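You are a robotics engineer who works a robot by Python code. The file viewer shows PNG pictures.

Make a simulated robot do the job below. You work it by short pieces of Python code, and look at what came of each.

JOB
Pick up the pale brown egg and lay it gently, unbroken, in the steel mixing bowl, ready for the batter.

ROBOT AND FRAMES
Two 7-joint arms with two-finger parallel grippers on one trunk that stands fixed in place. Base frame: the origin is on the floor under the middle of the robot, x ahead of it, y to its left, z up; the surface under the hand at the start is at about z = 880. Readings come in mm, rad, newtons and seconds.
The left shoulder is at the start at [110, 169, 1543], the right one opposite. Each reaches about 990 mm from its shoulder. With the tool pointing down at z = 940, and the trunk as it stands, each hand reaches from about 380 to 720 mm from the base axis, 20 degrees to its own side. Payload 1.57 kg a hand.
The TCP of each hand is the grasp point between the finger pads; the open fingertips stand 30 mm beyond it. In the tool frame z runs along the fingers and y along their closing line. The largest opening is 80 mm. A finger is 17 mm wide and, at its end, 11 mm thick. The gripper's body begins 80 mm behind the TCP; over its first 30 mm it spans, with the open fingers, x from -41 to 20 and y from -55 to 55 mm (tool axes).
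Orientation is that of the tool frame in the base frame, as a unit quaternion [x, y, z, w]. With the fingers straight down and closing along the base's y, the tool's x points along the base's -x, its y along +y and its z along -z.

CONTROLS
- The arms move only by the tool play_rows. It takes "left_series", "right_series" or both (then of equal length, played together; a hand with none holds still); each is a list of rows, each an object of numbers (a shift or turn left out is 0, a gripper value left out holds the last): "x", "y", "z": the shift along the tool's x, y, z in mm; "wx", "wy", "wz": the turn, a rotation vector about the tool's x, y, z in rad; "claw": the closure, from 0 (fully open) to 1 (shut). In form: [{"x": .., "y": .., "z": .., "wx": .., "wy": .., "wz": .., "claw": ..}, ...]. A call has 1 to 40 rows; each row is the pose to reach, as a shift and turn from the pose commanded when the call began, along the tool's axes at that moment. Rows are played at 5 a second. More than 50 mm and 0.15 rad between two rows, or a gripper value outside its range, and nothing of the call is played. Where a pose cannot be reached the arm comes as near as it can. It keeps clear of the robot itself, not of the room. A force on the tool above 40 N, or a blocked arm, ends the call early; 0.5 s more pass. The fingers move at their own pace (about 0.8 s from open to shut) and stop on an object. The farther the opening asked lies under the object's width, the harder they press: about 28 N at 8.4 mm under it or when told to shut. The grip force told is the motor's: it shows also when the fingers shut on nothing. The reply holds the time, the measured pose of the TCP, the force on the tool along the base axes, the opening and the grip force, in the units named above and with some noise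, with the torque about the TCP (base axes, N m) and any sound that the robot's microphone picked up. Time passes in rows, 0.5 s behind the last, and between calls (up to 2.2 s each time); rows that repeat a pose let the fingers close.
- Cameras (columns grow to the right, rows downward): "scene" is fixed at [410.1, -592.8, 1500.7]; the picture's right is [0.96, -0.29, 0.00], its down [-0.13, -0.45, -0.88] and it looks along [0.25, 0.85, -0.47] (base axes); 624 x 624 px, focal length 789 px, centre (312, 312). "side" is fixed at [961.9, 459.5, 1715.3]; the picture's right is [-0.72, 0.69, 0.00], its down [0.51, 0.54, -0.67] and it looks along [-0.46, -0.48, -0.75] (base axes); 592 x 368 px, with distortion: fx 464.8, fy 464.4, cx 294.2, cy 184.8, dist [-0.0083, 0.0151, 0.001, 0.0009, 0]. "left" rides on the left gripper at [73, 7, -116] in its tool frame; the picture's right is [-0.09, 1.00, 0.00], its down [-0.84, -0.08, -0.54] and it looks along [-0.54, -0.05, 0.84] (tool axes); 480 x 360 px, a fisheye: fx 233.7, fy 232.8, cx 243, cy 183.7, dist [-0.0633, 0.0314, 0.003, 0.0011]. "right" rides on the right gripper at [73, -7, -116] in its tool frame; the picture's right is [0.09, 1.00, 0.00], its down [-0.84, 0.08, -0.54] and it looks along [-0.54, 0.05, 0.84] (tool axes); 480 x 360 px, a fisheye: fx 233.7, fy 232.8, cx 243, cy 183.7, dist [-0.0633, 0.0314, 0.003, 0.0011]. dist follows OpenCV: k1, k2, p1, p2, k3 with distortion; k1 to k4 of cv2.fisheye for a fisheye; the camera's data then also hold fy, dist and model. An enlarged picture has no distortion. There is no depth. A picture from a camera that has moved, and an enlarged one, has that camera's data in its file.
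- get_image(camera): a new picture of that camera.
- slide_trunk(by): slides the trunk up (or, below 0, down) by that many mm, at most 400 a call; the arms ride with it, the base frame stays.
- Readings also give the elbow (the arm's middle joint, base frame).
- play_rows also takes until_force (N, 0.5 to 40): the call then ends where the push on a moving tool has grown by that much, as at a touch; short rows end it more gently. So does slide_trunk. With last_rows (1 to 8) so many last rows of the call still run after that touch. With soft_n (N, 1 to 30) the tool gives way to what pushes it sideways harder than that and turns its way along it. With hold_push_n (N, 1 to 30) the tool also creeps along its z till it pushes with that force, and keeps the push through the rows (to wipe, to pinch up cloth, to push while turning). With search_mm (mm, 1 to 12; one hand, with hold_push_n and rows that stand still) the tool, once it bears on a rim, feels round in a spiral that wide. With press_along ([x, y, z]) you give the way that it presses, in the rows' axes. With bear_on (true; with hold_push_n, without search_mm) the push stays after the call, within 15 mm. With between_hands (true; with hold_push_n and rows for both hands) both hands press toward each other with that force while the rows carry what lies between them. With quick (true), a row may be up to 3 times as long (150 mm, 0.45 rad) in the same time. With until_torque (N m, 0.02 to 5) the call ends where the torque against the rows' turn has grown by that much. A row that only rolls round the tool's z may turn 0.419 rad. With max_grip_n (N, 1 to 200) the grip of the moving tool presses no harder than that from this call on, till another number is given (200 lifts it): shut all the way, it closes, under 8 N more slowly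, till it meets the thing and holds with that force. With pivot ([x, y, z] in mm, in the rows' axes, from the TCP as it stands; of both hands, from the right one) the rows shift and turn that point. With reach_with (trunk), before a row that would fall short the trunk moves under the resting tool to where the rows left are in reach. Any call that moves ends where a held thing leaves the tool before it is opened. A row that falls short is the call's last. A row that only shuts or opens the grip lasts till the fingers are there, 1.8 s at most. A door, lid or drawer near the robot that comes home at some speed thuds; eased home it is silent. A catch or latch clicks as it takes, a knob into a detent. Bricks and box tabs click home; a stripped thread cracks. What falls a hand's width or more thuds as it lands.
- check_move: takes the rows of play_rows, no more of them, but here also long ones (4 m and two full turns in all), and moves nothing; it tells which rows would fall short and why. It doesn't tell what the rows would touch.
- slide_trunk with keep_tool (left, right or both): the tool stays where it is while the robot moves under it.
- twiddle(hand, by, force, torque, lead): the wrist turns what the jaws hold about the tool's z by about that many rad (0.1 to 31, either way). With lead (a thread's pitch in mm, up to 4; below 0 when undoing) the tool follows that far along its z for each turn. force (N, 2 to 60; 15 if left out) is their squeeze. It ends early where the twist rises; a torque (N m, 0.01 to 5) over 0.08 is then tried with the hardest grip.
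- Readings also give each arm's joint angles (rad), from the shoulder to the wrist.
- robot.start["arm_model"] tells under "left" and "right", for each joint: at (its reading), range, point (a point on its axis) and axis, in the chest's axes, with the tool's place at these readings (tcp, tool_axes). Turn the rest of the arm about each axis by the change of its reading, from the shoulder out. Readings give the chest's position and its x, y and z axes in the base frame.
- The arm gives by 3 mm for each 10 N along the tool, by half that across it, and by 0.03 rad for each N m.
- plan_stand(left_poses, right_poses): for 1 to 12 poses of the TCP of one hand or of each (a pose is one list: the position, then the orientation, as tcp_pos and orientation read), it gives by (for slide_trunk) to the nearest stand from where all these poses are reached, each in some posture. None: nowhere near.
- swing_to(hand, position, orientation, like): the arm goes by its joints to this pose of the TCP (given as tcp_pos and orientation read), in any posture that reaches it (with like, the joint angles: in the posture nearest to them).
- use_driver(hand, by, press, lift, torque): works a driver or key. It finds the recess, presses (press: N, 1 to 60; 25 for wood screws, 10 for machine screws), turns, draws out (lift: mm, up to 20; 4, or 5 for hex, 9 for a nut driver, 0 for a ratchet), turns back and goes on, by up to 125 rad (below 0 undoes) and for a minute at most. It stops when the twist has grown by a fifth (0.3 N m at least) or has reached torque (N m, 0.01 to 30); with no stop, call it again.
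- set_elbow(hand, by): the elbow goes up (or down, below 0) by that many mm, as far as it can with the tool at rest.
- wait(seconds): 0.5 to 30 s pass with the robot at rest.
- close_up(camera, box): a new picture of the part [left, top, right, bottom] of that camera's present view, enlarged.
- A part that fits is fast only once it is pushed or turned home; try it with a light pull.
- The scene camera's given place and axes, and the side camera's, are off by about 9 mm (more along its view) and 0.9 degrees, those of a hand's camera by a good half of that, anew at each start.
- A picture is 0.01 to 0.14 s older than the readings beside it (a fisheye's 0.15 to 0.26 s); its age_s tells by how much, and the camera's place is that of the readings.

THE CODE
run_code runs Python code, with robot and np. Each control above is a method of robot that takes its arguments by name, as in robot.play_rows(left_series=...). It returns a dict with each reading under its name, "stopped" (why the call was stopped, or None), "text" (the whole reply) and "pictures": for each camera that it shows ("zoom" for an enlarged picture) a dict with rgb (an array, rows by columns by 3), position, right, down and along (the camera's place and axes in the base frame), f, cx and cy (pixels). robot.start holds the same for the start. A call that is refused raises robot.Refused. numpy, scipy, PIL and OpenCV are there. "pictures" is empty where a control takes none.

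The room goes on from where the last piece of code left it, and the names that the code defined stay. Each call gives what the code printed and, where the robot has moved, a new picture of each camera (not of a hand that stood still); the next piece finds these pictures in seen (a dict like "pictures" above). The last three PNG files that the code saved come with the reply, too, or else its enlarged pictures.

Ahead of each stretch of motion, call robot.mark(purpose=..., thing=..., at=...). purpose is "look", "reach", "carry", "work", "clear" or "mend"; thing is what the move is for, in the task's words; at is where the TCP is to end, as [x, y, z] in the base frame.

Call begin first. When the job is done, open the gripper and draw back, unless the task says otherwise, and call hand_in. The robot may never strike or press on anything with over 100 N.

Request:
begin()

```text
The code runs in /workdir/runs/start0.
time: 0.0
left_tcp_pos: [612.6, 365.2, 1270.5]
left_orientation: [0.0, 1.0, 0.0, 0.0]
left_wrist_force: [-0.1, -0.3, 0.2]
left_torque: [-0.02, 0.01, 0.03]
left_opening: 80.1
left_grip_force: 0.1
left_joint angles: [-0.513, 0.63, 0.553, 0.094, -0.325, -0.691, -0.735]
left_elbow: [466.4, 237.5, 1489.1]
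right_tcp_pos: [673.7, -235.7, 1297.5]
right_orientation: [0.0, 1.0, 0.001, -0.001]
right_wrist_force: [0.5, -0.5, -0.6]
right_torque: [-0.02, 0.02, 0.0]
right_opening: 80.2
right_grip_force: 0.0
right_joint angles: [0.761, 0.646, -0.4, 0.068, 0.3, -0.693, 0.152]
right_elbow: [480.4, -264.3, 1515.7]
trunk travel left (down, up): [-857.0, 33.0]
chest position: [5.5, -0.8, 1458.1]
chest axes: [[1.0, 0.0, -0.0034], [0.0, 1.0, 0.0001], [0.0034, -0.0001, 1.0]]
at 0 s; pictures: scene, right, left, side
```

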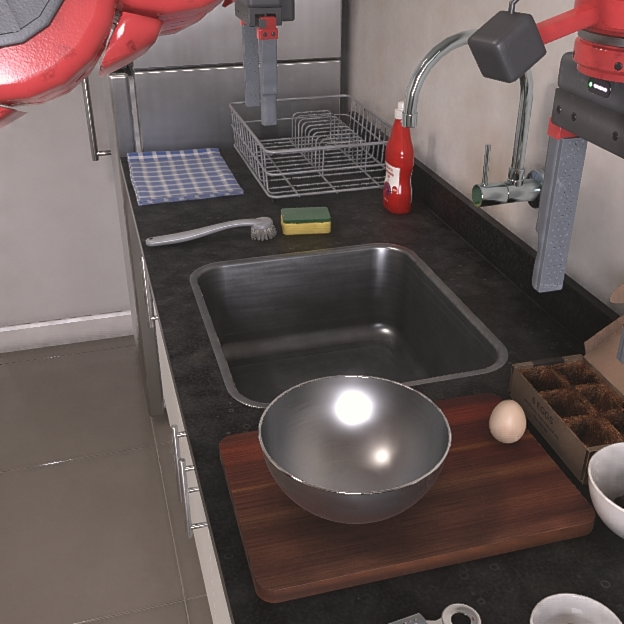

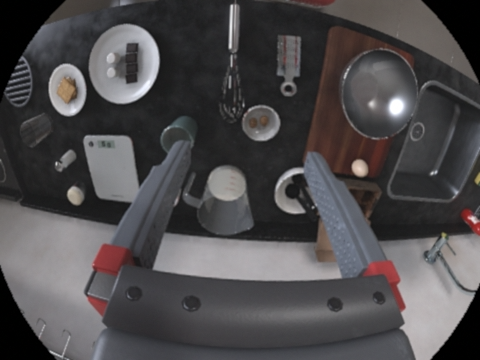

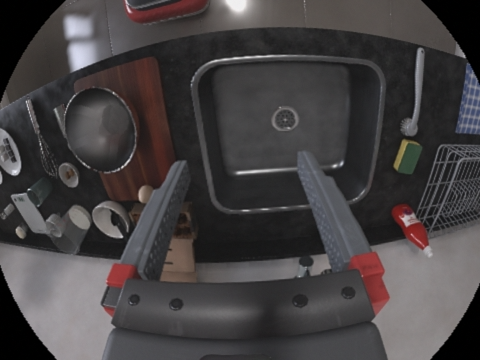

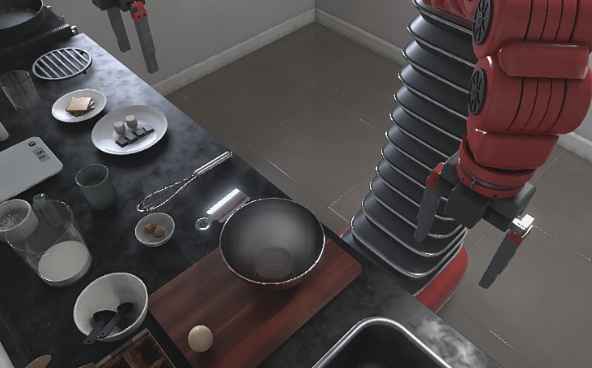

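```python
from PIL import Image
import cv2
print(robot.start.keys())
for k,p in robot.start['pictures'].items():
    print(k,{a:b for a,b in p.items() if a!='rgb'})
Z={}
Z['se']=robot.close_up(camera='scene',box=[450,365,565,480])['pictures']['zoom']
Z['de']=robot.close_up(camera='side',box=[150,298,250,368])['pictures']['zoom']
Z['re']=robot.close_up(camera='right',box=[320,130,400,210])['pictures']['zoom']
for k,p in Z.items():
    print(k,p['rgb'].shape,{a:b for a,b in p.items() if a!='rgb'})
    Image.fromarray(p['rgb']).save(k+'.png')
```

```text
dict_keys(['stopped', 'text', 'time', 'left_tcp_pos', 'left_orientation', 'left_wrist_force', 'left_torque', 'left_opening', 'left_grip_force', 'left_joint angles', 'left_elbow', 'right_tcp_pos', 'right_orientation', 'right_wrist_force', 'right_torque', 'right_opening', 'right_grip_force', 'right_joint angles', 'right_elbow', 'trunk travel left (down, up)', 'chest position', 'chest axes', 'pictures', 'arm_model'])
scene {'position': array([ 410.1, -592.8, 1500.7]), 'right': array([ 0.9582, -0.2861,  0.    ]), 'down': array([-0.1348, -0.4516, -0.882 ]), 'along': array([ 0.2523,  0.8451, -0.4713]), 'f': 789.2, 'cx': 312.0, 'cy': 312.0, 'age_s': 0.051}
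right {'position': array([ 601.6, -242.6, 1414.2]), 'right': array([-0.0919,  0.9958,  0.0014]), 'down': array([0.8377, 0.0765, 0.5408]), 'along': array([ 0.5384,  0.0509, -0.8411]), 'f': 233.7, 'cx': 243.0, 'cy': 183.7, 'fy': 232.8, 'dist': array([-0.0633,  0.0314,  0.003 ,  0.0011]), 'model': 'fisheye', 'age_s': 0.227}
left {'position': array([ 538.6,  371.8, 1385.3]), 'right': array([9.330e-02, 9.956e-01, 7.000e-04]), 'down': array([ 0.8366, -0.0788,  0.5422]), 'along': array([ 0.5399, -0.05  , -0.8403]), 'f': 233.7, 'cx': 243.0, 'cy': 183.7, 'fy': 232.8, 'dist': array([-0.0633,  0.0314,  0.003 ,  0.0011]), 'model': 'fisheye', 'age_s': 0.165}
side {'position': array([ 961.9,  459.5, 1715.3]), 'right': array([-0.7242,  0.6896,  0.    ]), 'down': array([ 0.514 ,  0.5399, -0.6666]), 'along': array([-0.4596, -0.4828, -0.7454]), 'f': 464.8, 'cx': 294.2, 'cy': 184.8, 'fy': 464.4, 'dist': array([-0.0083,  0.0151,  0.001 ,  0.0009,  0.    ]), 'model': 'radial', 'age_s': 0.047}
se (624, 624, 3) {'position': array([ 410.1, -592.8, 1500.7]), 'right': array([ 0.9582, -0.2861,  0.    ]), 'down': array([-0.1348, -0.4516, -0.882 ]), 'along': array([ 0.2523,  0.8451, -0.4713]), 'f': 4282.0, 'cx': -748.8, 'cy': -287.6, 'age_s': 0.051}
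de (373, 592, 3) {'position': array([ 961.9,  459.5, 1715.3]), 'right': array([-0.7242,  0.6896,  0.    ]), 'down': array([ 0.514 ,  0.5399, -0.6666]), 'along': array([-0.4596, -0.4828, -0.7454]), 'f': 2473.6, 'cx': 797.9, 'cy': -602.8, 'age_s': 0.047}
re (480, 480, 3) {'position': array([ 601.6, -242.6, 1414.2]), 'right': array([-0.0919,  0.9958,  0.0014]), 'down': array([0.8377, 0.0765, 0.5408]), 'along': array([ 0.5384,  0.0509, -0.8411]), 'f': 964.0, 'cx': -332.8, 'cy': 312.4, 'age_s': 0.227}
at 0 s; pictures: se.png, de.png, re.png
```

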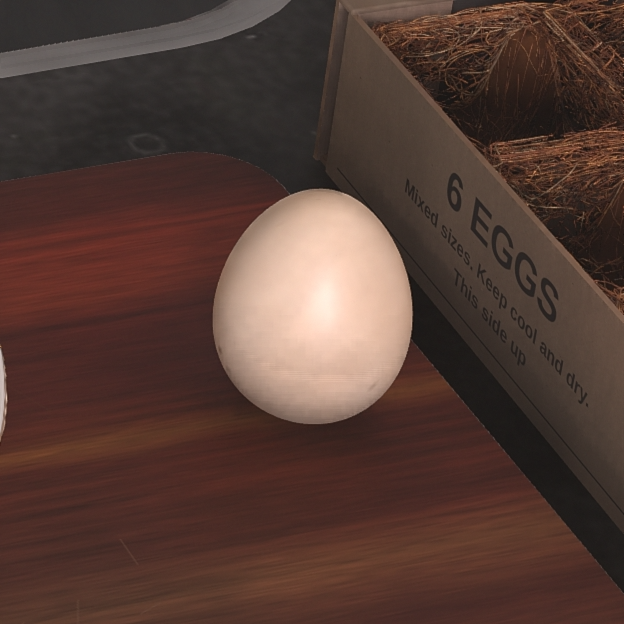

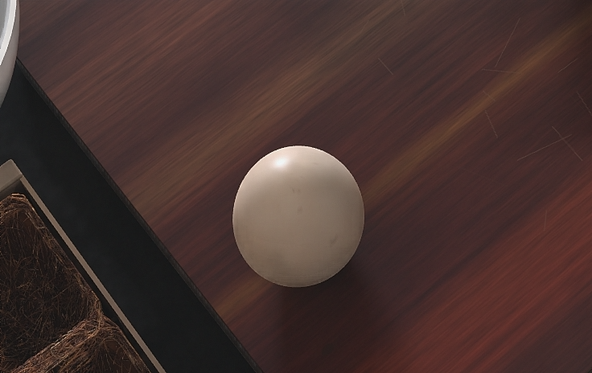

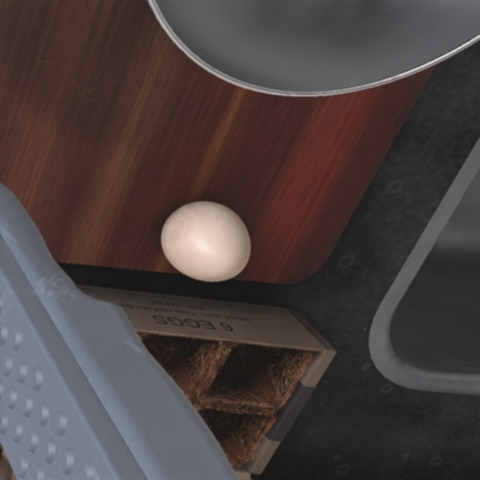

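```python
def ray(p,u,v):
    fx=p['f']; fy=p.get('fy',fx)
    K=np.array([[fx,0,p['cx']],[0,fy,p['cy']],[0,0,1.]])
    if p.get('model')=='fisheye':
        xy=cv2.fisheye.undistortPoints(np.array([[[u,v]]],float),K,np.array(p['dist'],float))[0,0]
    elif 'dist' in p:
        xy=cv2.undistortPoints(np.array([[[u,v]]],float),K,np.array(p['dist'],float))[0,0]
    else: xy=[(u-p['cx'])/fx,(v-p['cy'])/fy]
    d=p['right']*xy[0]+p['down']*xy[1]+p['along']
    return np.array(p['position'],float),d/np.linalg.norm(d)
def tri(rs):
    A=0;b=0
    for o,d in rs:
        M=np.eye(3)-np.outer(d,d);A=A+M;b=b+M@o
    X=np.linalg.solve(A,b)
    return X,[round(float(np.linalg.norm(np.cross(X-o,d))),1) for o,d in rs]
def onz(p,u,v,z):
    o,d=ray(p,u,v);return o+d*(z-o[2])/d[2]
def proj(p,X):
    X=np.atleast_2d(X)-p['position'];c=np.stack([X@p['right'],X@p['down'],X@p['along']],1)
    fx=p['f']; fy=p.get('fy',fx)
    K=np.array([[fx,0,p['cx']],[0,fy,p['cy']],[0,0,1.]])
    if p.get('model')=='fisheye':
        return cv2.fisheye.projectPoints(c[None].astype(float),np.zeros(3),np.zeros(3),K,np.array(p['dist'],float))[0][0]
    return cv2.projectPoints(c.astype(float),np.zeros(3),np.zeros(3),K,np.array(p.get('dist',np.zeros(5)),float))[0][:,0]
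print(tri([ray(Z['se'],313,308),ray(Z['de'],298.5,216.5),ray(Z['re'],206,241)]))
Z['le']=robot.close_up(camera='left',box=[110,155,190,235])['pictures']['zoom']
Z['ro']=robot.close_up(camera='right',box=[40,145,110,215])['pictures']['zoom']
Z['sb']=robot.close_up(camera='scene',box=[230,330,480,580])['pictures']['zoom']
for k in ['le','ro','sb']:
    Image.fromarray(Z[k]['rgb']).save(k+'.png')
```

```text
(array([848.56254301,  93.27092803, 926.13324375]), [14.8, 5.4, 10.2])
at 0 s; pictures: le.png, ro.png, sb.png
```

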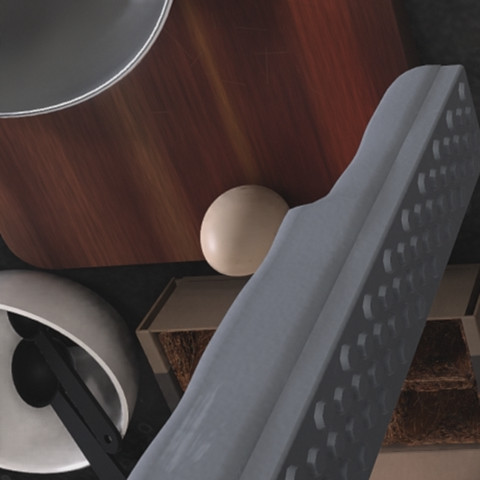

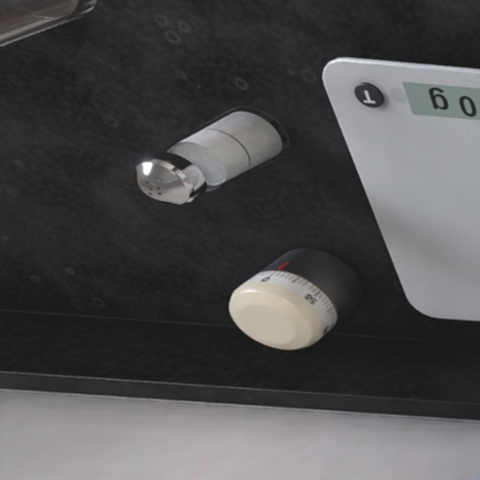

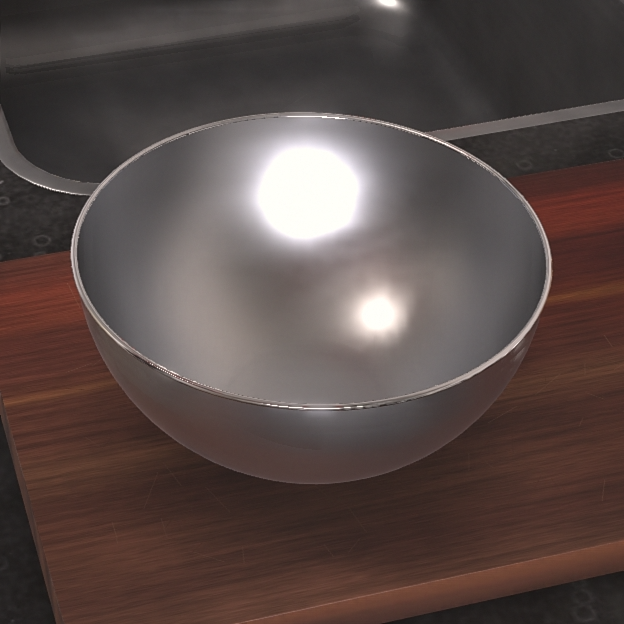

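```python
Z['db']=robot.close_up(camera='side',box=[180,185,370,303])['pictures']['zoom']
Z['rb']=robot.close_up(camera='right',box=[325,38,435,148])['pictures']['zoom']
Z['lb']=robot.close_up(camera='left',box=[45,75,155,185])['pictures']['zoom']
for k in ['db','rb','lb']:
    Image.fromarray(Z[k]['rgb']).save(k+'.png')
```

```text
at 0 s; pictures: db.png, rb.png, lb.png
```

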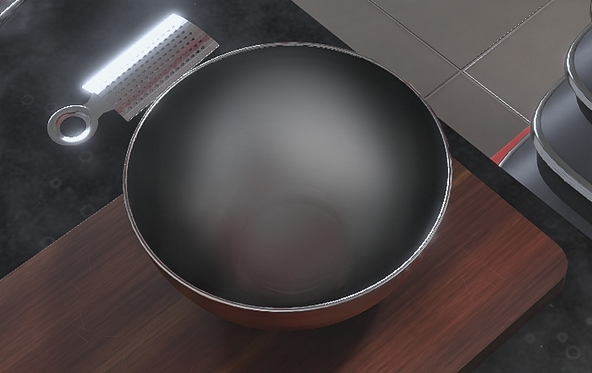

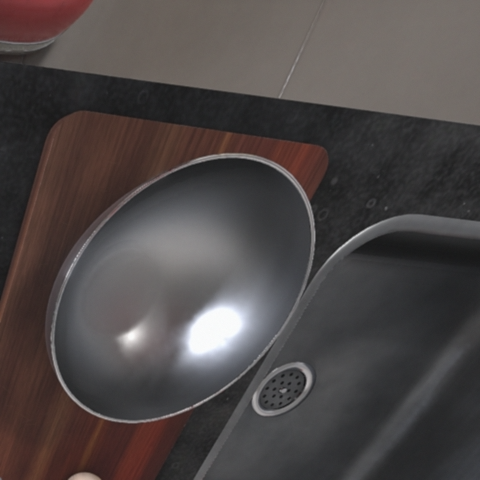

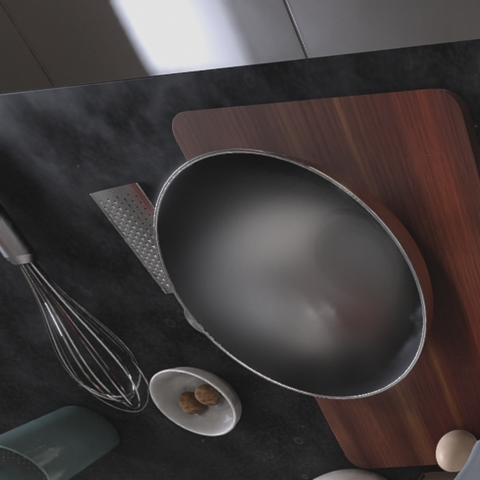

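```python
from scipy.optimize import least_squares
from scipy.spatial.transform import Rotation as R
rs={'s':ray(Z['se'],313,308),'d':ray(Z['de'],298.5,216.5),'r':ray(Z['re'],206,241),'l':ray(Z['le'],245,230)}
import itertools
for a,b in itertools.combinations(rs,2): print(a,b,tri([rs[a],rs[b]]))
print(tri(list(rs.values())))
rim={'sb':[(71,252),(95,190),(190,130),(305,113),(430,134),(520,195),(552,262),(520,337),(430,391),(320,409),(200,389),(110,331)],
'db':[(123,186),(145,112),(205,62),(295,42),(370,62),(430,108),(453,176),(425,246),(360,294),(280,311),(200,293),(145,245)],
'rb':[(50,340),(75,258),(150,182),(235,153),(295,180),(315,240),(295,312),(240,378),(135,423),(75,400)],
'lb':[(153,222),(175,170),(235,149),(320,172),(395,238),(427,320),(405,376),(345,398),(250,372),(175,295)]}
def res(x,ks):
    r=[]
    for k in ks:
        for u,v in rim[k]:
            P=onz(Z[k],u,v,x[2]); r.append(np.hypot(P[0]-x[0],P[1]-x[1])-x[3])
    return r
for ks in [list(rim),['rb','lb'],['sb','db']]:
    s=least_squares(res,[650,50,980,100],args=(ks,));print(ks,s.x,np.std(s.fun))
for k in rim:
    s=least_squares(lambda y:res([y[0],y[1],985,y[2]],[k]),[650,50,100]);print(k,s.x,np.std(s.fun))
for n,p in robot.start['pictures'].items():
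    Image.fromarray(p['rgb']).resize((p['rgb'].shape[1]*2,p['rgb'].shape[0]*2),Image.LANCZOS).save(n+'2.png') if n!='side' else None
```

```text
s d (array([853.71041025,  94.17107269, 930.06758927]), [9.6, 9.6])
s r (array([833.42407977,  66.44831804, 954.35369558]), [11.1, 11.1])
s l (array([853.20249415,  88.06959723, 927.30728437]), [9.2, 9.2])
d r (array([842.34846779,  95.17029991, 918.96060592]), [1.8, 1.8])
d l (array([843.98282761,  93.29915009, 924.04137705]), [3.0, 3.0])
r l (array([839.71471002,  91.86582985, 926.5788342 ]), [2.5, 2.5])
(array([847.05906023,  92.07317148, 926.1061625 ]), [15.8, 5.5, 9.0, 3.9])
['sb', 'db', 'rb', 'lb'] [639.51509963  56.05482742 991.14209675 101.19555131] 6.08623584197374
['rb', 'lb'] [633.20692241  55.33935694 989.65618341 100.48228272] 3.273734495488749
['sb', 'db'] [644.6446883   56.22106988 992.16231156 101.28888984] 5.191066880096727
sb [653.77143584  62.56275549 104.79418419] 1.0684835135829418
db [635.79522889  55.68137611 100.04061551] 0.9151822452593036
rb [629.47518608  57.84929878 102.77504305] 0.7281239493496592
lb [638.23097789  51.91730259 100.38199517] 0.6700759940560947
at 0 s; pictures: scene2.png, right2.png, left2.png
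```

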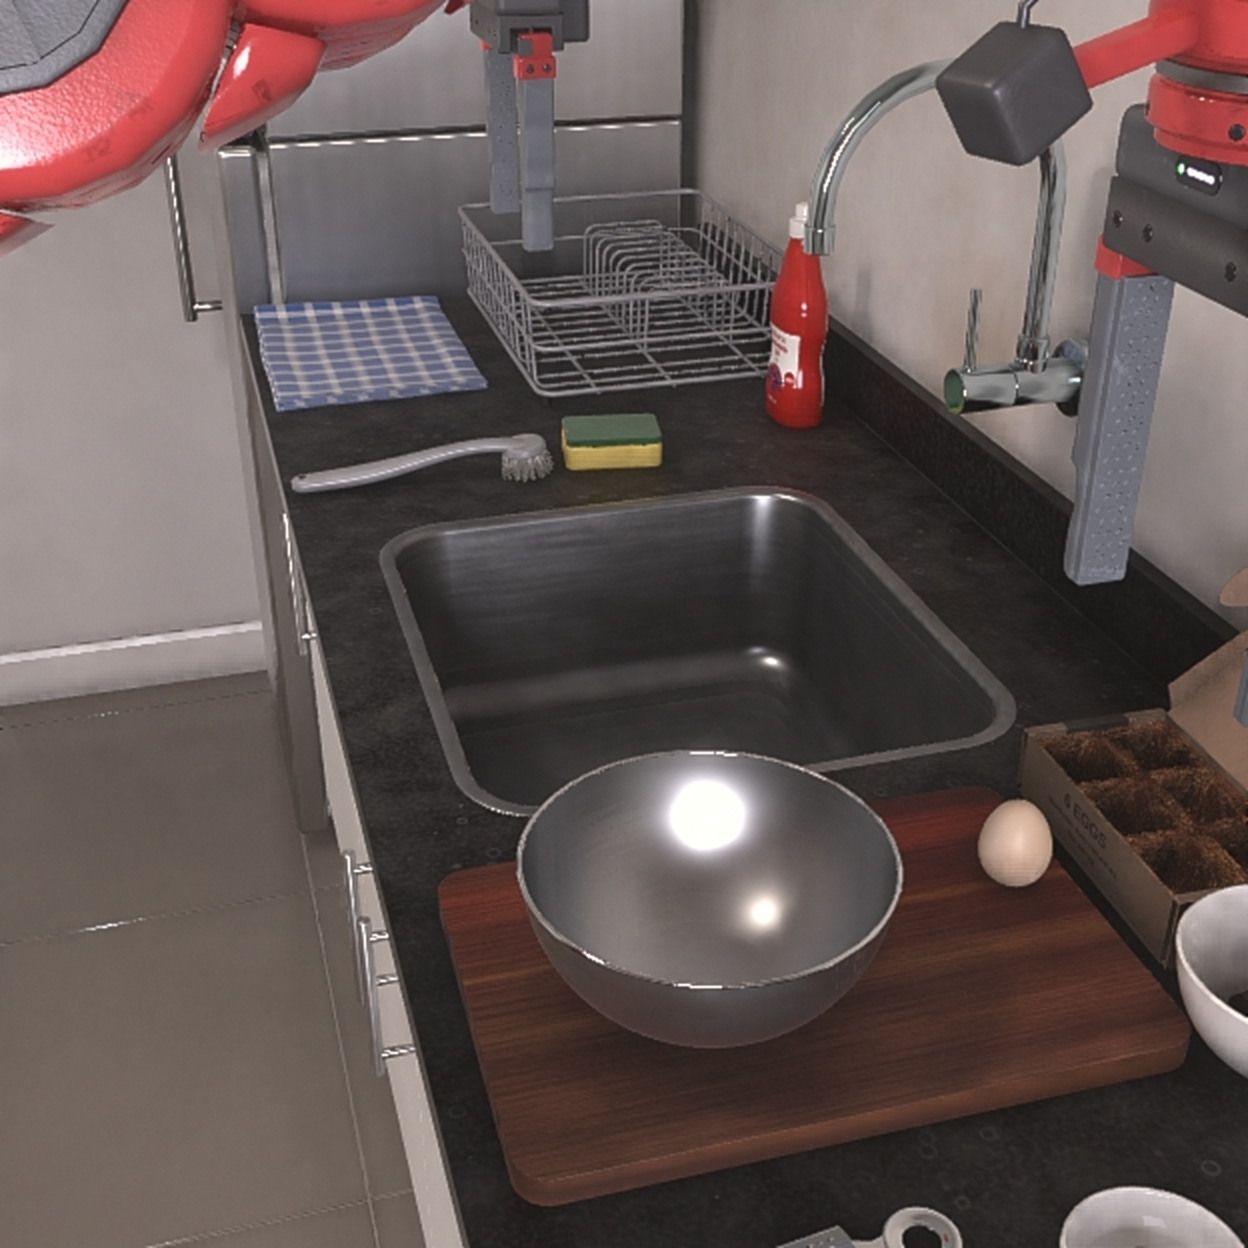

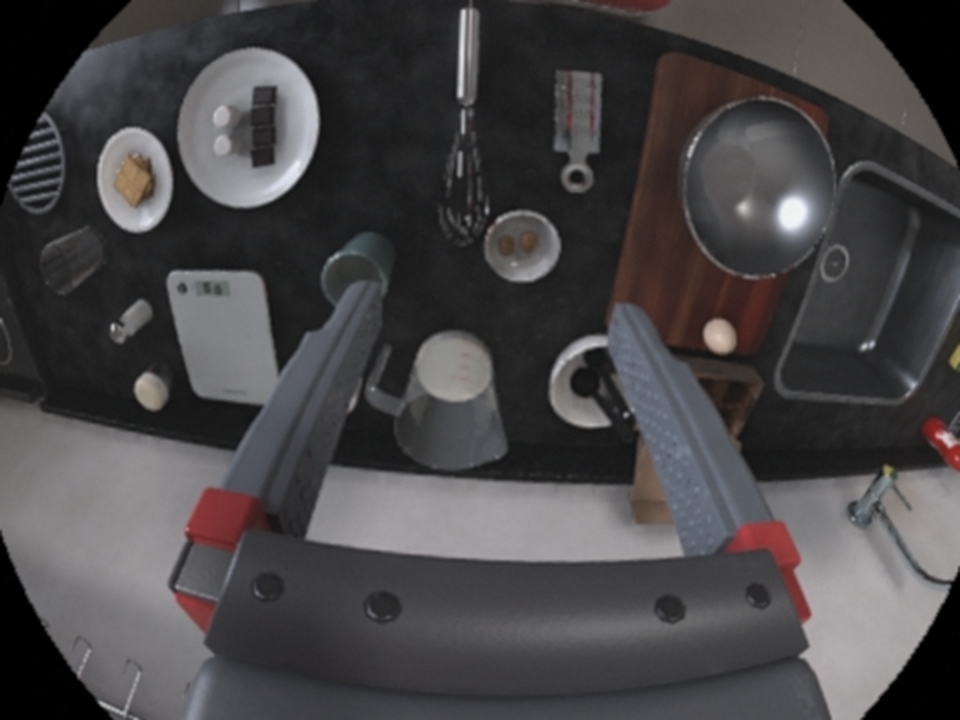

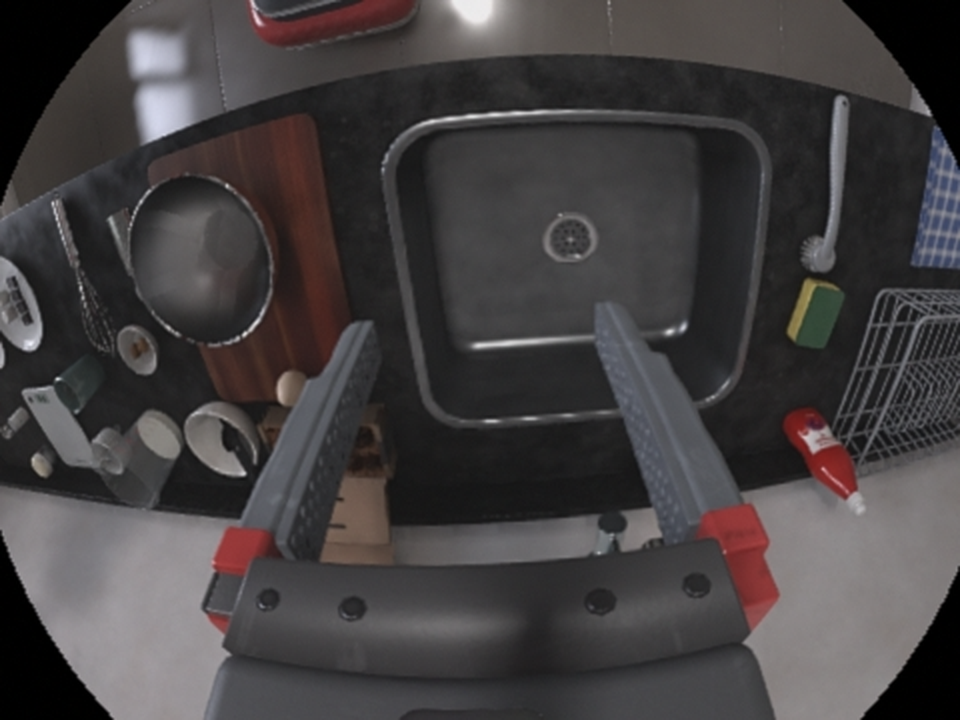

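```python
q=[0,1,0,0]
poses=[[843,92,942]+q,[843,92,1070]+q,[635,55,1070]+q,[635,55,944]+q]
r=robot.plan_stand(left_poses=poses);print(r['text'])
r=robot.plan_stand(right_poses=poses);print(r['text'])
print(robot.start['arm_model']['left'])
def row_to(p0,q0,p,q=None,claw=None):
    R0=R.from_quat(q0);d=R0.inv().apply(np.array(p,float)-np.array(p0,float))
    w=(R0.inv()*R.from_quat(q)).as_rotvec() if q is not None else np.zeros(3)
    o=dict(x=float(d[0]),y=float(d[1]),z=float(d[2]),wx=float(w[0]),wy=float(w[1]),wz=float(w[2]))
    if claw is not None:o['claw']=float(claw)
    return o
p0=robot.start['left_tcp_pos']
print(robot.check_move(left_series=[row_to(p0,q,p[:3]) for p in [poses[1],poses[0]]])['text'])
for dz in [100,150,200]:
    print(dz,robot.check_move(left_series=[row_to(p0,q,np.array(p[:3])+[0,0,dz]) for p in [poses[1],poses[0],poses[1],poses[2],poses[3]]])['text'])
P=robot.start['pictures']
print('tap base',tri([ray(P['scene'],477,196),ray(P['right'],444,235),ray(P['left'],306,261)]))
o,d=ray(P['scene'],410,125);print('spout',[o+d*(y-o[1])/d[1] for y in (430,470)])
print('box corner',tri([ray(Z['se'],338,0),ray(Z['re'],336,351)]))
print('lid',tri([ray(P['right'],317,261),ray(P['scene'],612,297)]))
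```

```text
by: None
by: None
{'at': [-0.51278, 0.63006, 0.55327, 0.09512, -0.32481, -0.69098, -0.73426], 'range': [[-2.46091, 2.46091], [-0.41888, 0.64577], [-0.62832, 0.62832], [-0.29671, 0.64577], [-2.86234, 2.86234], [-0.68068, 0.68068], [-3.00197, 3.00197]], 'point': [[104.7, 169.6, 85.9], [182.6, 126.0, -62.9], [285.4, 102.8, -29.1], [459.7, 237.2, 34.3], [497.0, 271.0, 62.2], [601.9, 365.5, 33.9], [602.3, 365.5, -26.1]], 'axis': [[-0.0034, 0.0001, 1.0], [-1.4718, -2.6141, -0.0047], [-0.5541, 0.3086, 1.8968], [2.0766, -3.226, 1.1316], [-0.648, -0.5873, -0.485], [2.0097, -2.2273, 0.0119], [-0.0059, 0.0, 1.0]], 'slides': [False, False, False, False, False, False, False], 'tcp': [603.2, 365.5, -181.1], 'tool_axes': [[-1.0, 0.0002, -0.0059], [0.0002, 1.0, 0.0], [0.0059, 0.0, -1.0]]}
left hand would fall short: row 1, 2 (row 1: the arm can't take that pose from this posture; short by 199.0 mm and 0.0 rad; no clear posture reaches the last pose from here; with reach_with the robot looks for a place from which the rows are in reach)
100 left hand would fall short: row 1, 2, 3, 4 (row 1: the arm can't take that pose from this posture; short by 184.0 mm and 0.0 rad; another posture of the arm reaches the last pose; with reach_with the robot looks for a place from which the rows are in reach)
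150 left hand would fall short: row 1, 2, 3, 4 (row 1: the arm can't take that pose from this posture; short by 186.0 mm and 0.0 rad; another posture of the arm reaches the last pose; with reach_with the robot looks for a place from which the rows are in reach)
200 left hand would fall short: row 1, 2, 3, 4 (row 1: joint 2 at its end (1 is at the shoulder); short by 191.0 mm and 0.0 rad; another posture of the arm reaches the last pose; with reach_with the robot looks for a place from which the rows are in reach)
tap base (array([ 988.91358616,  479.20065402, 1058.83217052]), [19.5, 12.2, 7.4])
spout [array([ 860.05573048,  430.        , 1207.99006389]), array([ 877.65274771,  470.        , 1196.5426671 ])]
box corner (array([889.8979182 , 159.87147743, 966.1601344 ]), [11.4, 11.4])
lid (array([ 807.64917369, -128.37541687, 1229.24687876]), [16.5, 16.5])
at 0 s; pictures: scene, side
```

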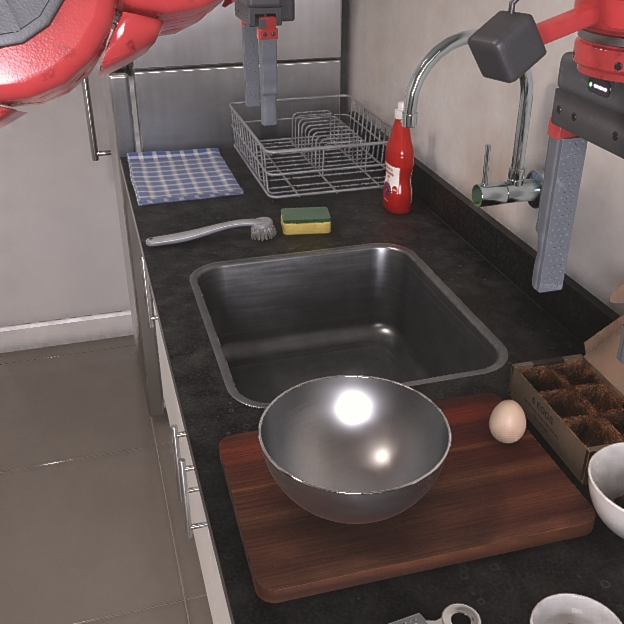

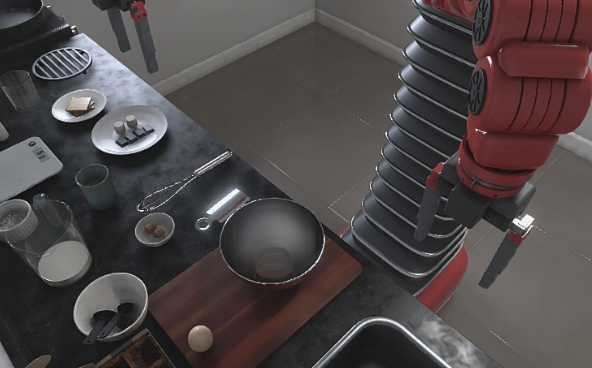

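```python
def Q(pitch,yaw=0):
    # fingers lean forward by pitch (deg), heading yaw
    return (R.from_euler('z',yaw,degrees=True)*R.from_euler('y',-pitch,degrees=True)*R.from_quat([0,1,0,0])).as_quat().tolist()
print(R.from_quat(Q(30,-20)).as_matrix())
for pitch in [10,15,20,25,30,40]:
  for yaw in [0,-20]:
    q=Q(pitch,yaw)
    a=robot.plan_stand(left_poses=[[843,92,940]+q])['text']
    b=robot.plan_stand(left_poses=[[843,92,940]+q,[810,92,1060]+q,[635,55,1060]+q,[635,55,942]+q])['text']
    c=robot.check_move(left_series=[row_to(p0,[0,1,0,0],[790,100,1060],q),row_to(p0,[0,1,0,0],[840,92,940],q)])['text']
    print(pitch,yaw,a,b,c)
```

```text
[[-0.81379768  0.34202014  0.46984631]
 [ 0.29619813  0.93969262 -0.17101007]
 [-0.5         0.         -0.8660254 ]]
10 0 by: None by: None left hand would fall short: row 1, 2 (row 1: the arm can't take that pose from this posture; short by 55.0 mm and 0.017 rad; no clear posture reaches the last pose from here; with reach_with the robot looks for a place from which the rows are in reach)
10 -20 by: None by: None left hand would fall short: row 1, 2 (row 1: the arm can't take that pose from this posture; short by 59.0 mm and 0.07 rad; no clear posture reaches the last pose from here; with reach_with the robot looks for a place from which the rows are in reach)
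15 0 by: None by: None left hand would fall short: row 1, 2 (row 1: the arm can't take that pose from this posture; short by 13.0 mm and 0.0 rad; no clear posture reaches the last pose from here; with reach_with the robot looks for a place from which the rows are in reach)
15 -20 by: None by: None left hand would fall short: row 1, 2 (row 1: the arm can't take that pose from this posture; short by 17.0 mm and 0.017 rad; no clear posture reaches the last pose from here; with reach_with the robot looks for a place from which the rows are in reach)
20 0 by: None by: None left hand would fall short: row 2 (row 2: the arm can't take that pose from this posture; short by 110.0 mm and 0.0 rad; no clear posture reaches the last pose from here; with reach_with the robot looks for a place from which the rows are in reach)
20 -20 by: None by: None left hand would fall short: row 2 (row 2: the arm can't take that pose from this posture; short by 113.0 mm and 0.0 rad; no clear posture reaches the last pose from here; with reach_with the robot looks for a place from which the rows are in reach)
25 0 by: None by: None left hand would fall short: row 2 (row 2: the arm can't take that pose from this posture; short by 81.0 mm and 0.0 rad; no clear posture reaches the last pose from here; with reach_with the robot looks for a place from which the rows are in reach)
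25 -20 by: None by: None left hand would fall short: row 2 (row 2: the arm can't take that pose from this posture; short by 86.0 mm and 0.0 rad; no clear posture reaches the last pose from here; with reach_with the robot looks for a place from which the rows are in reach)
30 0 by: -300.0 by: -200.0 left hand would fall short: row 2 (row 2: the arm can't take that pose from this posture; short by 59.0 mm and 0.0 rad; the last pose is in reach with the trunk moved by -150.0 mm; with reach_with the robot looks for a place from which the rows are in reach)
30 -20 by: -300.0 by: -200.0 left hand would fall short: row 2 (row 2: the arm can't take that pose from this posture; short by 64.0 mm and 0.0 rad; the last pose is in reach with the trunk moved by -150.0 mm; with reach_with the robot looks for a place from which the rows are in reach)
40 0 by: -300.0 by: -300.0 left hand would fall short: row 1, 2 (row 1: joint 3, 6 at its end (1 is at the shoulder); short by 317.0 mm and 0.593 rad; the last pose is in reach with the trunk moved by -50.0 mm; with reach_with the robot looks for a place from which the rows are in reach)
40 -20 by: -300.0 by: -200.0 left hand would fall short: row 1, 2 (row 1: joint 3, 6 at its end (1 is at the shoulder); short by 313.0 mm and 0.628 rad; the last pose is in reach with the trunk moved by -100.0 mm; with reach_with the robot looks for a place from which the rows are in reach)
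at 0 s; pictures: scene, side
```

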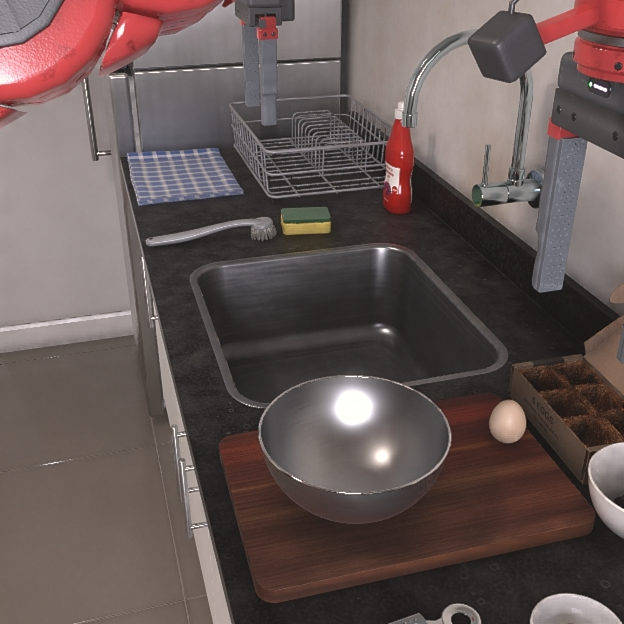

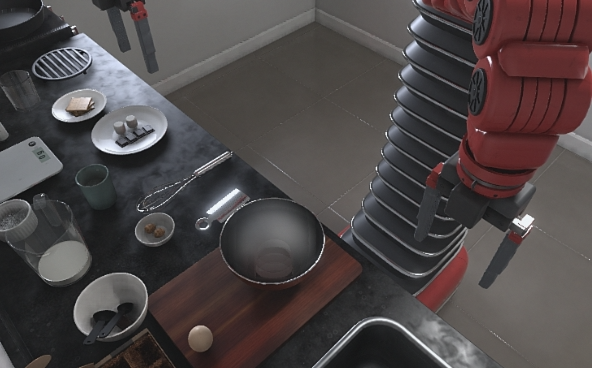

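```python
M=robot.start['arm_model']['left']
CH=np.array(robot.start['chest position']);CA=np.array(robot.start['chest axes']).T
at=np.array(M['at']);rg=np.array(M['range']);pt=np.array(M['point']);ax=np.array(M['axis'])
def fk(j,dz=0):
    Rr=np.eye(3);t=np.zeros(3);pts=[]
    for i in range(7):
        pts.append(Rr@pt[i]+t)
        Ri=R.from_rotvec(ax[i]*(j[i]-at[i])).as_matrix()
        t=t+Rr@(pt[i]-Ri@pt[i]);Rr=Rr@Ri
    o=CH+[0,0,dz]
    return o+CA@(Rr@np.array(M['tcp'])+t),CA@Rr@np.array(M['tool_axes']).T,o+np.array(pts)@CA.T
nrm=np.linalg.norm(ax,axis=1)
def ik(p,q,j0,dz):
    Rq=R.from_quat(q)
    def f(j):
        a,b,_=fk(j,dz)
        return np.r_[a-p,200*(R.from_matrix(b)*Rq.inv()).as_rotvec(),2*(j-j0)*nrm]
    s=least_squares(f,np.clip(j0,rg[:,0]+1e-4,rg[:,1]-1e-4),bounds=(rg[:,0],rg[:,1]))
    return s.x,np.linalg.norm(s.fun[:6])
E=np.array([843,92,926.]);B=np.array([635,55,990.])
th=np.linspace(0,2*np.pi,200);RIM=B+102*np.c_[np.cos(th),np.sin(th),0*th]
for pitch in [30,35,40]:
  for yaw in [-20,-30,-40]:
    q=Q(pitch,yaw);Rm=R.from_quat(q).as_matrix();p=E-14*Rm[:,2]
    cam=p+Rm@[73+8,7,-116-12]
    out=[]
    for dz in [-150,-200,-250]:
        j,e=ik(p,q,at,dz);out.append((round(e,1),round(j[3],2)))
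    print(pitch,yaw,'cam-rim',np.linalg.norm(RIM-cam,axis=1).min().round(),out)
print('box bottom',[onz(Z['re'],u,v,880).round() for u,v in [(80,286),(200,298),(290,307)]],'egg',onz(Z['re'],206,241,928).round())
print('box top',[onz(Z['re'],u,v,945).round() for u,v in [(140,333),(336,351)]])
print('side: box top',[onz(Z['de'],u,v,945).round() for u,v in [(12,160),(165,372)]],onz(Z['de'],298.5,216.5,928).round())
print('left: box',[onz(Z['le'],u,v,z).round() for u,v,z in [(176,278,880),(476,265,880),(136,329,945)]],onz(Z['le'],245,230,928).round())
print(proj(P['scene'],P['right']['position']))
Z['sc']=robot.close_up(camera='scene',box=[424,0,624,200])['pictures']['zoom']
Z['dl']=robot.close_up(camera='side',box=[360,120,592,300])['pictures']['zoom']
Z['lf']=robot.close_up(camera='left',box=[150,100,340,240])['pictures']['zoom']
for k in ['sc','dl','lf']:
    Image.fromarray(Z[k]['rgb']).save(k+'.png')
```

```text
30 -20 cam-rim 26.0 [(np.float64(17.7), np.float64(0.15)), (np.float64(10.4), np.float64(0.15)), (np.float64(6.9), np.float64(0.15))]
30 -30 cam-rim 46.0 [(np.float64(23.7), np.float64(0.15)), (np.float64(16.4), np.float64(0.15)), (np.float64(12.8), np.float64(0.15))]
30 -40 cam-rim 70.0 [(np.float64(32.1), np.float64(0.14)), (np.float64(24.8), np.float64(0.14)), (np.float64(21.2), np.float64(0.14))]
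35 -20 cam-rim 17.0 [(np.float64(7.7), np.float64(0.15)), (np.float64(0.3), np.float64(0.14)), (np.float64(0.1), np.float64(0.13))]
35 -30 cam-rim 42.0 [(np.float64(15.2), np.float64(0.14)), (np.float64(7.0), np.float64(0.14)), (np.float64(2.8), np.float64(0.14))]
35 -40 cam-rim 68.0 [(np.float64(25.5), np.float64(0.14)), (np.float64(17.3), np.float64(0.14)), (np.float64(13.0), np.float64(0.14))]
40 -20 cam-rim 16.0 [(np.float64(0.1), np.float64(0.14)), (np.float64(0.0), np.float64(0.12)), (np.float64(0.0), np.float64(0.11))]
40 -30 cam-rim 42.0 [(np.float64(7.9), np.float64(0.14)), (np.float64(0.1), np.float64(0.14)), (np.float64(0.0), np.float64(0.12))]
40 -40 cam-rim 68.0 [(np.float64(20.0), np.float64(0.14)), (np.float64(10.9), np.float64(0.14)), (np.float64(5.6), np.float64(0.14))]
box bottom [array([899.,  54., 880.]), array([901., 135., 880.]), array([902., 197., 880.])] egg [836.  90. 928.]
box top [array([891.,  64., 945.]), array([893., 184., 945.])]
side: box top [array([904.,  26., 945.]), array([907., 118., 945.])] [845.  98. 928.]
left: box [array([903.,  11., 880.]), array([910., 188., 880.]), array([887.,  24., 945.])] [842.  92. 928.]
[[482.74412172  91.30853077]]
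at 0 s; pictures: sc.png, dl.png, lf.png
```

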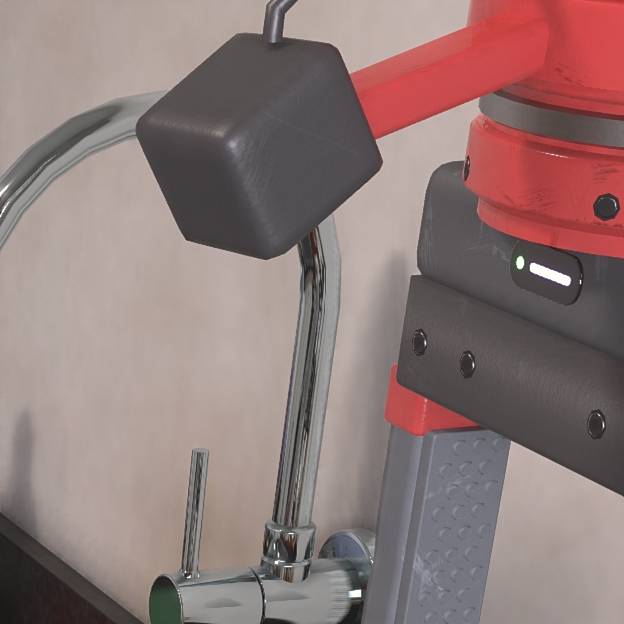

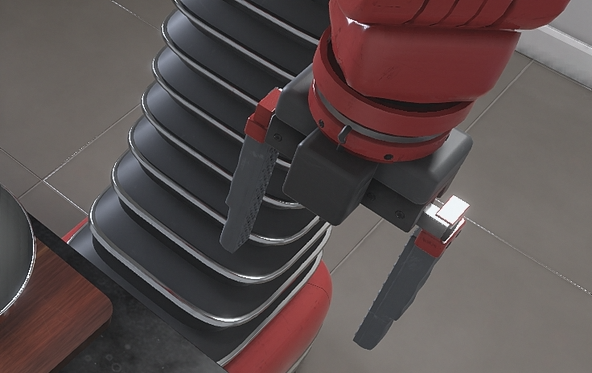

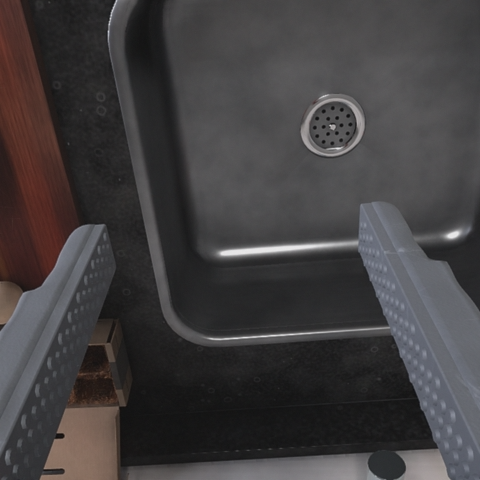

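```python
from scipy.spatial.transform import Slerp
from scipy.spatial import cKDTree
def box(x,y,z,n=5):
    return np.array(list(itertools.product(np.linspace(*x,n),np.linspace(*y,n),np.linspace(*z,2*n))))
def hand(op):
    h=op/2
    d={'fing':np.r_[box((-8.5,8.5),(h,h+12),(-80,30)),box((-8.5,8.5),(-h-12,-h),(-80,30))],
       'body':box((-41,20),(-57,57),(-125,-80),7),
       'cam':box((60,98),(-10,24),(-152,-114)),
       'wrist':np.array([[55*np.cos(a),55*np.sin(a),z] for a in th[::8] for z in np.linspace(-260,-150,8)])}
    return d
rr=np.linspace(0,np.pi/2,30)
def bowlpts(B):
    prof=[(38+64*np.sin(a),B[2]-88*np.cos(a)) for a in rr]+[(r_,B[2]-88) for r_ in np.linspace(0,38,10)]
    return np.array([[B[0]+r_*np.cos(a),B[1]+r_*np.sin(a),z] for r_,z in prof for a in th])
T={'bowl':cKDTree(bowlpts(B)),'box':cKDTree(np.r_[box((897,1005),(15,190),(880,950),20),box((1000,1060),(15,190),(940,1080),15)])}
def clear(p,q,op):
    Rm=R.from_quat(q).as_matrix();o={}
    for k,v in hand(op).items():
        W=v@Rm.T+p
        o[k]=tuple(int(t.query(W)[0].min()) for t in T.values())
    o['zmin']=int((hand(op)['fing']@Rm.T+p)[:,2].min())
    return o
def QR(pitch,yaw,roll): return (R.from_quat(Q(pitch,yaw))*R.from_euler('z',roll,degrees=True)).as_quat().tolist()
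for pitch,yaw,roll in [(40,-30,0),(40,-25,10),(40,-25,-10),(38,-22,12),(42,-28,8),(45,-32,5)]:
    q=QR(pitch,yaw,roll);Rm=R.from_quat(q).as_matrix();p=E-14*Rm[:,2]
    print(pitch,yaw,roll,Rm[:,1].round(2),clear(p,q,68))
    for dz in [-200,-250]:
        j,e=ik(p,q,at,dz);j2,e2=ik(p+[10,0,0],q,at,dz);print('   ',dz,j.round(2),round(e,1),round(e2,1))
    print(robot.plan_stand(left_poses=[p.tolist()+q])['text'])
for dz in [-200,-250]:
  for pitch in [15,0,-10]:
    for z in [940,1040]:
        q=Q(pitch,-35);jj,e=ik([635,55,z],q,j,dz);print(dz,pitch,z,jj.round(2),round(e,1),clear(np.array([635,55,z]),q,66))
```

```text
40 -30 0 [0.5  0.87 0.  ] {'fing': (28, 16), 'body': (10, 88), 'cam': (24, 157), 'wrist': (31, 155), 'zmin': 908}
    -200 [-0.25  0.43  0.2   0.14  0.52 -0.43 -0.63] 0.1 6.3
    -250 [-0.38  0.47  0.3   0.12  0.54 -0.45 -0.67] 0.0 1.1
by: -300.0
40 -25 10 [0.54 0.84 0.11] {'fing': (24, 15), 'body': (3, 94), 'cam': (24, 157), 'wrist': (28, 161), 'zmin': 903}
    -200 [-0.39  0.42  0.29  0.13  0.53 -0.42 -0.74] 0.0 1.4
    -250 [-0.48  0.46  0.35  0.12  0.52 -0.44 -0.77] 0.0 0.1
by: -300.0
40 -25 -10 [ 0.3   0.95 -0.11] {'fing': (33, 25), 'body': (17, 91), 'cam': (1, 170), 'wrist': (29, 161), 'zmin': 903}
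    -200 [-0.39  0.43  0.29  0.12  0.53 -0.41 -0.41] 0.0 1.4
    -250 [-0.47  0.47  0.35  0.11  0.5  -0.43 -0.44] 0.0 0.1
by: -300.0
38 -22 12 [0.52 0.85 0.13] {'fing': (25, 15), 'body': (5, 95), 'cam': (19, 158), 'wrist': (32, 163), 'zmin': 902}
    -200 [-0.39  0.43  0.27  0.14  0.44 -0.42 -0.68] 0.0 2.6
    -250 [-0.47  0.47  0.33  0.12  0.43 -0.45 -0.71] 0.0 0.1
by: -300.0
42 -28 8 [0.56 0.83 0.09] {'fing': (24, 14), 'body': (2, 92), 'cam': (28, 155), 'wrist': (25, 158), 'zmin': 904}
    -200 [-0.38  0.42  0.3   0.13  0.62 -0.41 -0.79] 0.0 1.1
    -250 [-0.47  0.46  0.37  0.12  0.6  -0.44 -0.82] 0.0 0.1
by: -300.0
45 -32 5 [0.58 0.81 0.06] {'fing': (24, 13), 'body': (2, 89), 'cam': (35, 152), 'wrist': (21, 153), 'zmin': 905}
    -200 [-0.33  0.41  0.29  0.14  0.72 -0.41 -0.84] 0.1 1.8
    -250 [-0.45  0.45  0.38  0.12  0.72 -0.43 -0.89] 0.1 0.1
by: -300.0
-200 15 940 [-1.02  0.62  0.63 -0.09 -0.1  -0.38 -0.82] 0.1 {'fing': (6, 223), 'body': (39, 227), 'cam': (39, 330), 'wrist': (81, 281), 'zmin': 908}
-200 15 1040 [-1.13  0.65  0.63  0.05 -0.21 -0.59 -0.79] 22.8 {'fing': (59, 231), 'body': (126, 278), 'cam': (136, 369), 'wrist': (180, 343), 'zmin': 1008}
-200 0 940 [-1.1   0.48  0.62  0.07  0.12 -0.6  -0.71] 0.0 {'fing': (7, 229), 'body': (43, 207), 'cam': (64, 315), 'wrist': (110, 249), 'zmin': 910}
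-200 0 1040 [-1.12  0.59  0.59  0.1  -0.19 -0.68 -0.75] 0.0 {'fing': (59, 236), 'body': (133, 259), 'cam': (164, 360), 'wrist': (205, 316), 'zmin': 1010}
-200 -10 940 [-0.91  0.5   0.45  0.06 -0.04 -0.64 -0.61] 0.0 {'fing': (6, 225), 'body': (31, 194), 'cam': (82, 302), 'wrist': (90, 227), 'zmin': 908}
-200 -10 1040 [-0.86  0.6   0.39  0.04 -0.27 -0.68 -0.61] 0.0 {'fing': (59, 240), 'body': (123, 245), 'cam': (180, 351), 'wrist': (189, 295), 'zmin': 1008}
-250 15 940 [-1.08  0.65  0.63 -0.03 -0.18 -0.47 -0.78] 14.4 {'fing': (6, 223), 'body': (39, 227), 'cam': (39, 330), 'wrist': (81, 281), 'zmin': 908}
-250 15 1040 [-1.18  0.65  0.63  0.13 -0.24 -0.68 -0.82] 20.0 {'fing': (59, 231), 'body': (126, 278), 'cam': (136, 369), 'wrist': (180, 343), 'zmin': 1008}
-250 0 940 [-1.13  0.52  0.63  0.1   0.01 -0.66 -0.73] 0.0 {'fing': (7, 229), 'body': (43, 207), 'cam': (64, 315), 'wrist': (110, 249), 'zmin': 910}
-250 0 1040 [-1.06  0.65  0.51  0.08 -0.36 -0.68 -0.73] 6.8 {'fing': (59, 236), 'body': (133, 259), 'cam': (164, 360), 'wrist': (205, 316), 'zmin': 1010}
-250 -10 940 [-0.92  0.54  0.44  0.06 -0.16 -0.67 -0.63] 0.0 {'fing': (6, 225), 'body': (31, 194), 'cam': (82, 302), 'wrist': (90, 227), 'zmin': 908}
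-250 -10 1040 [-0.19  0.65 -0.08 -0.02  0.01 -0.68 -0.28] 0.2 {'fing': (59, 240), 'body': (123, 245), 'cam': (180, 351), 'wrist': (189, 295), 'zmin': 1008}
at 0 s; pictures: scene, side
```

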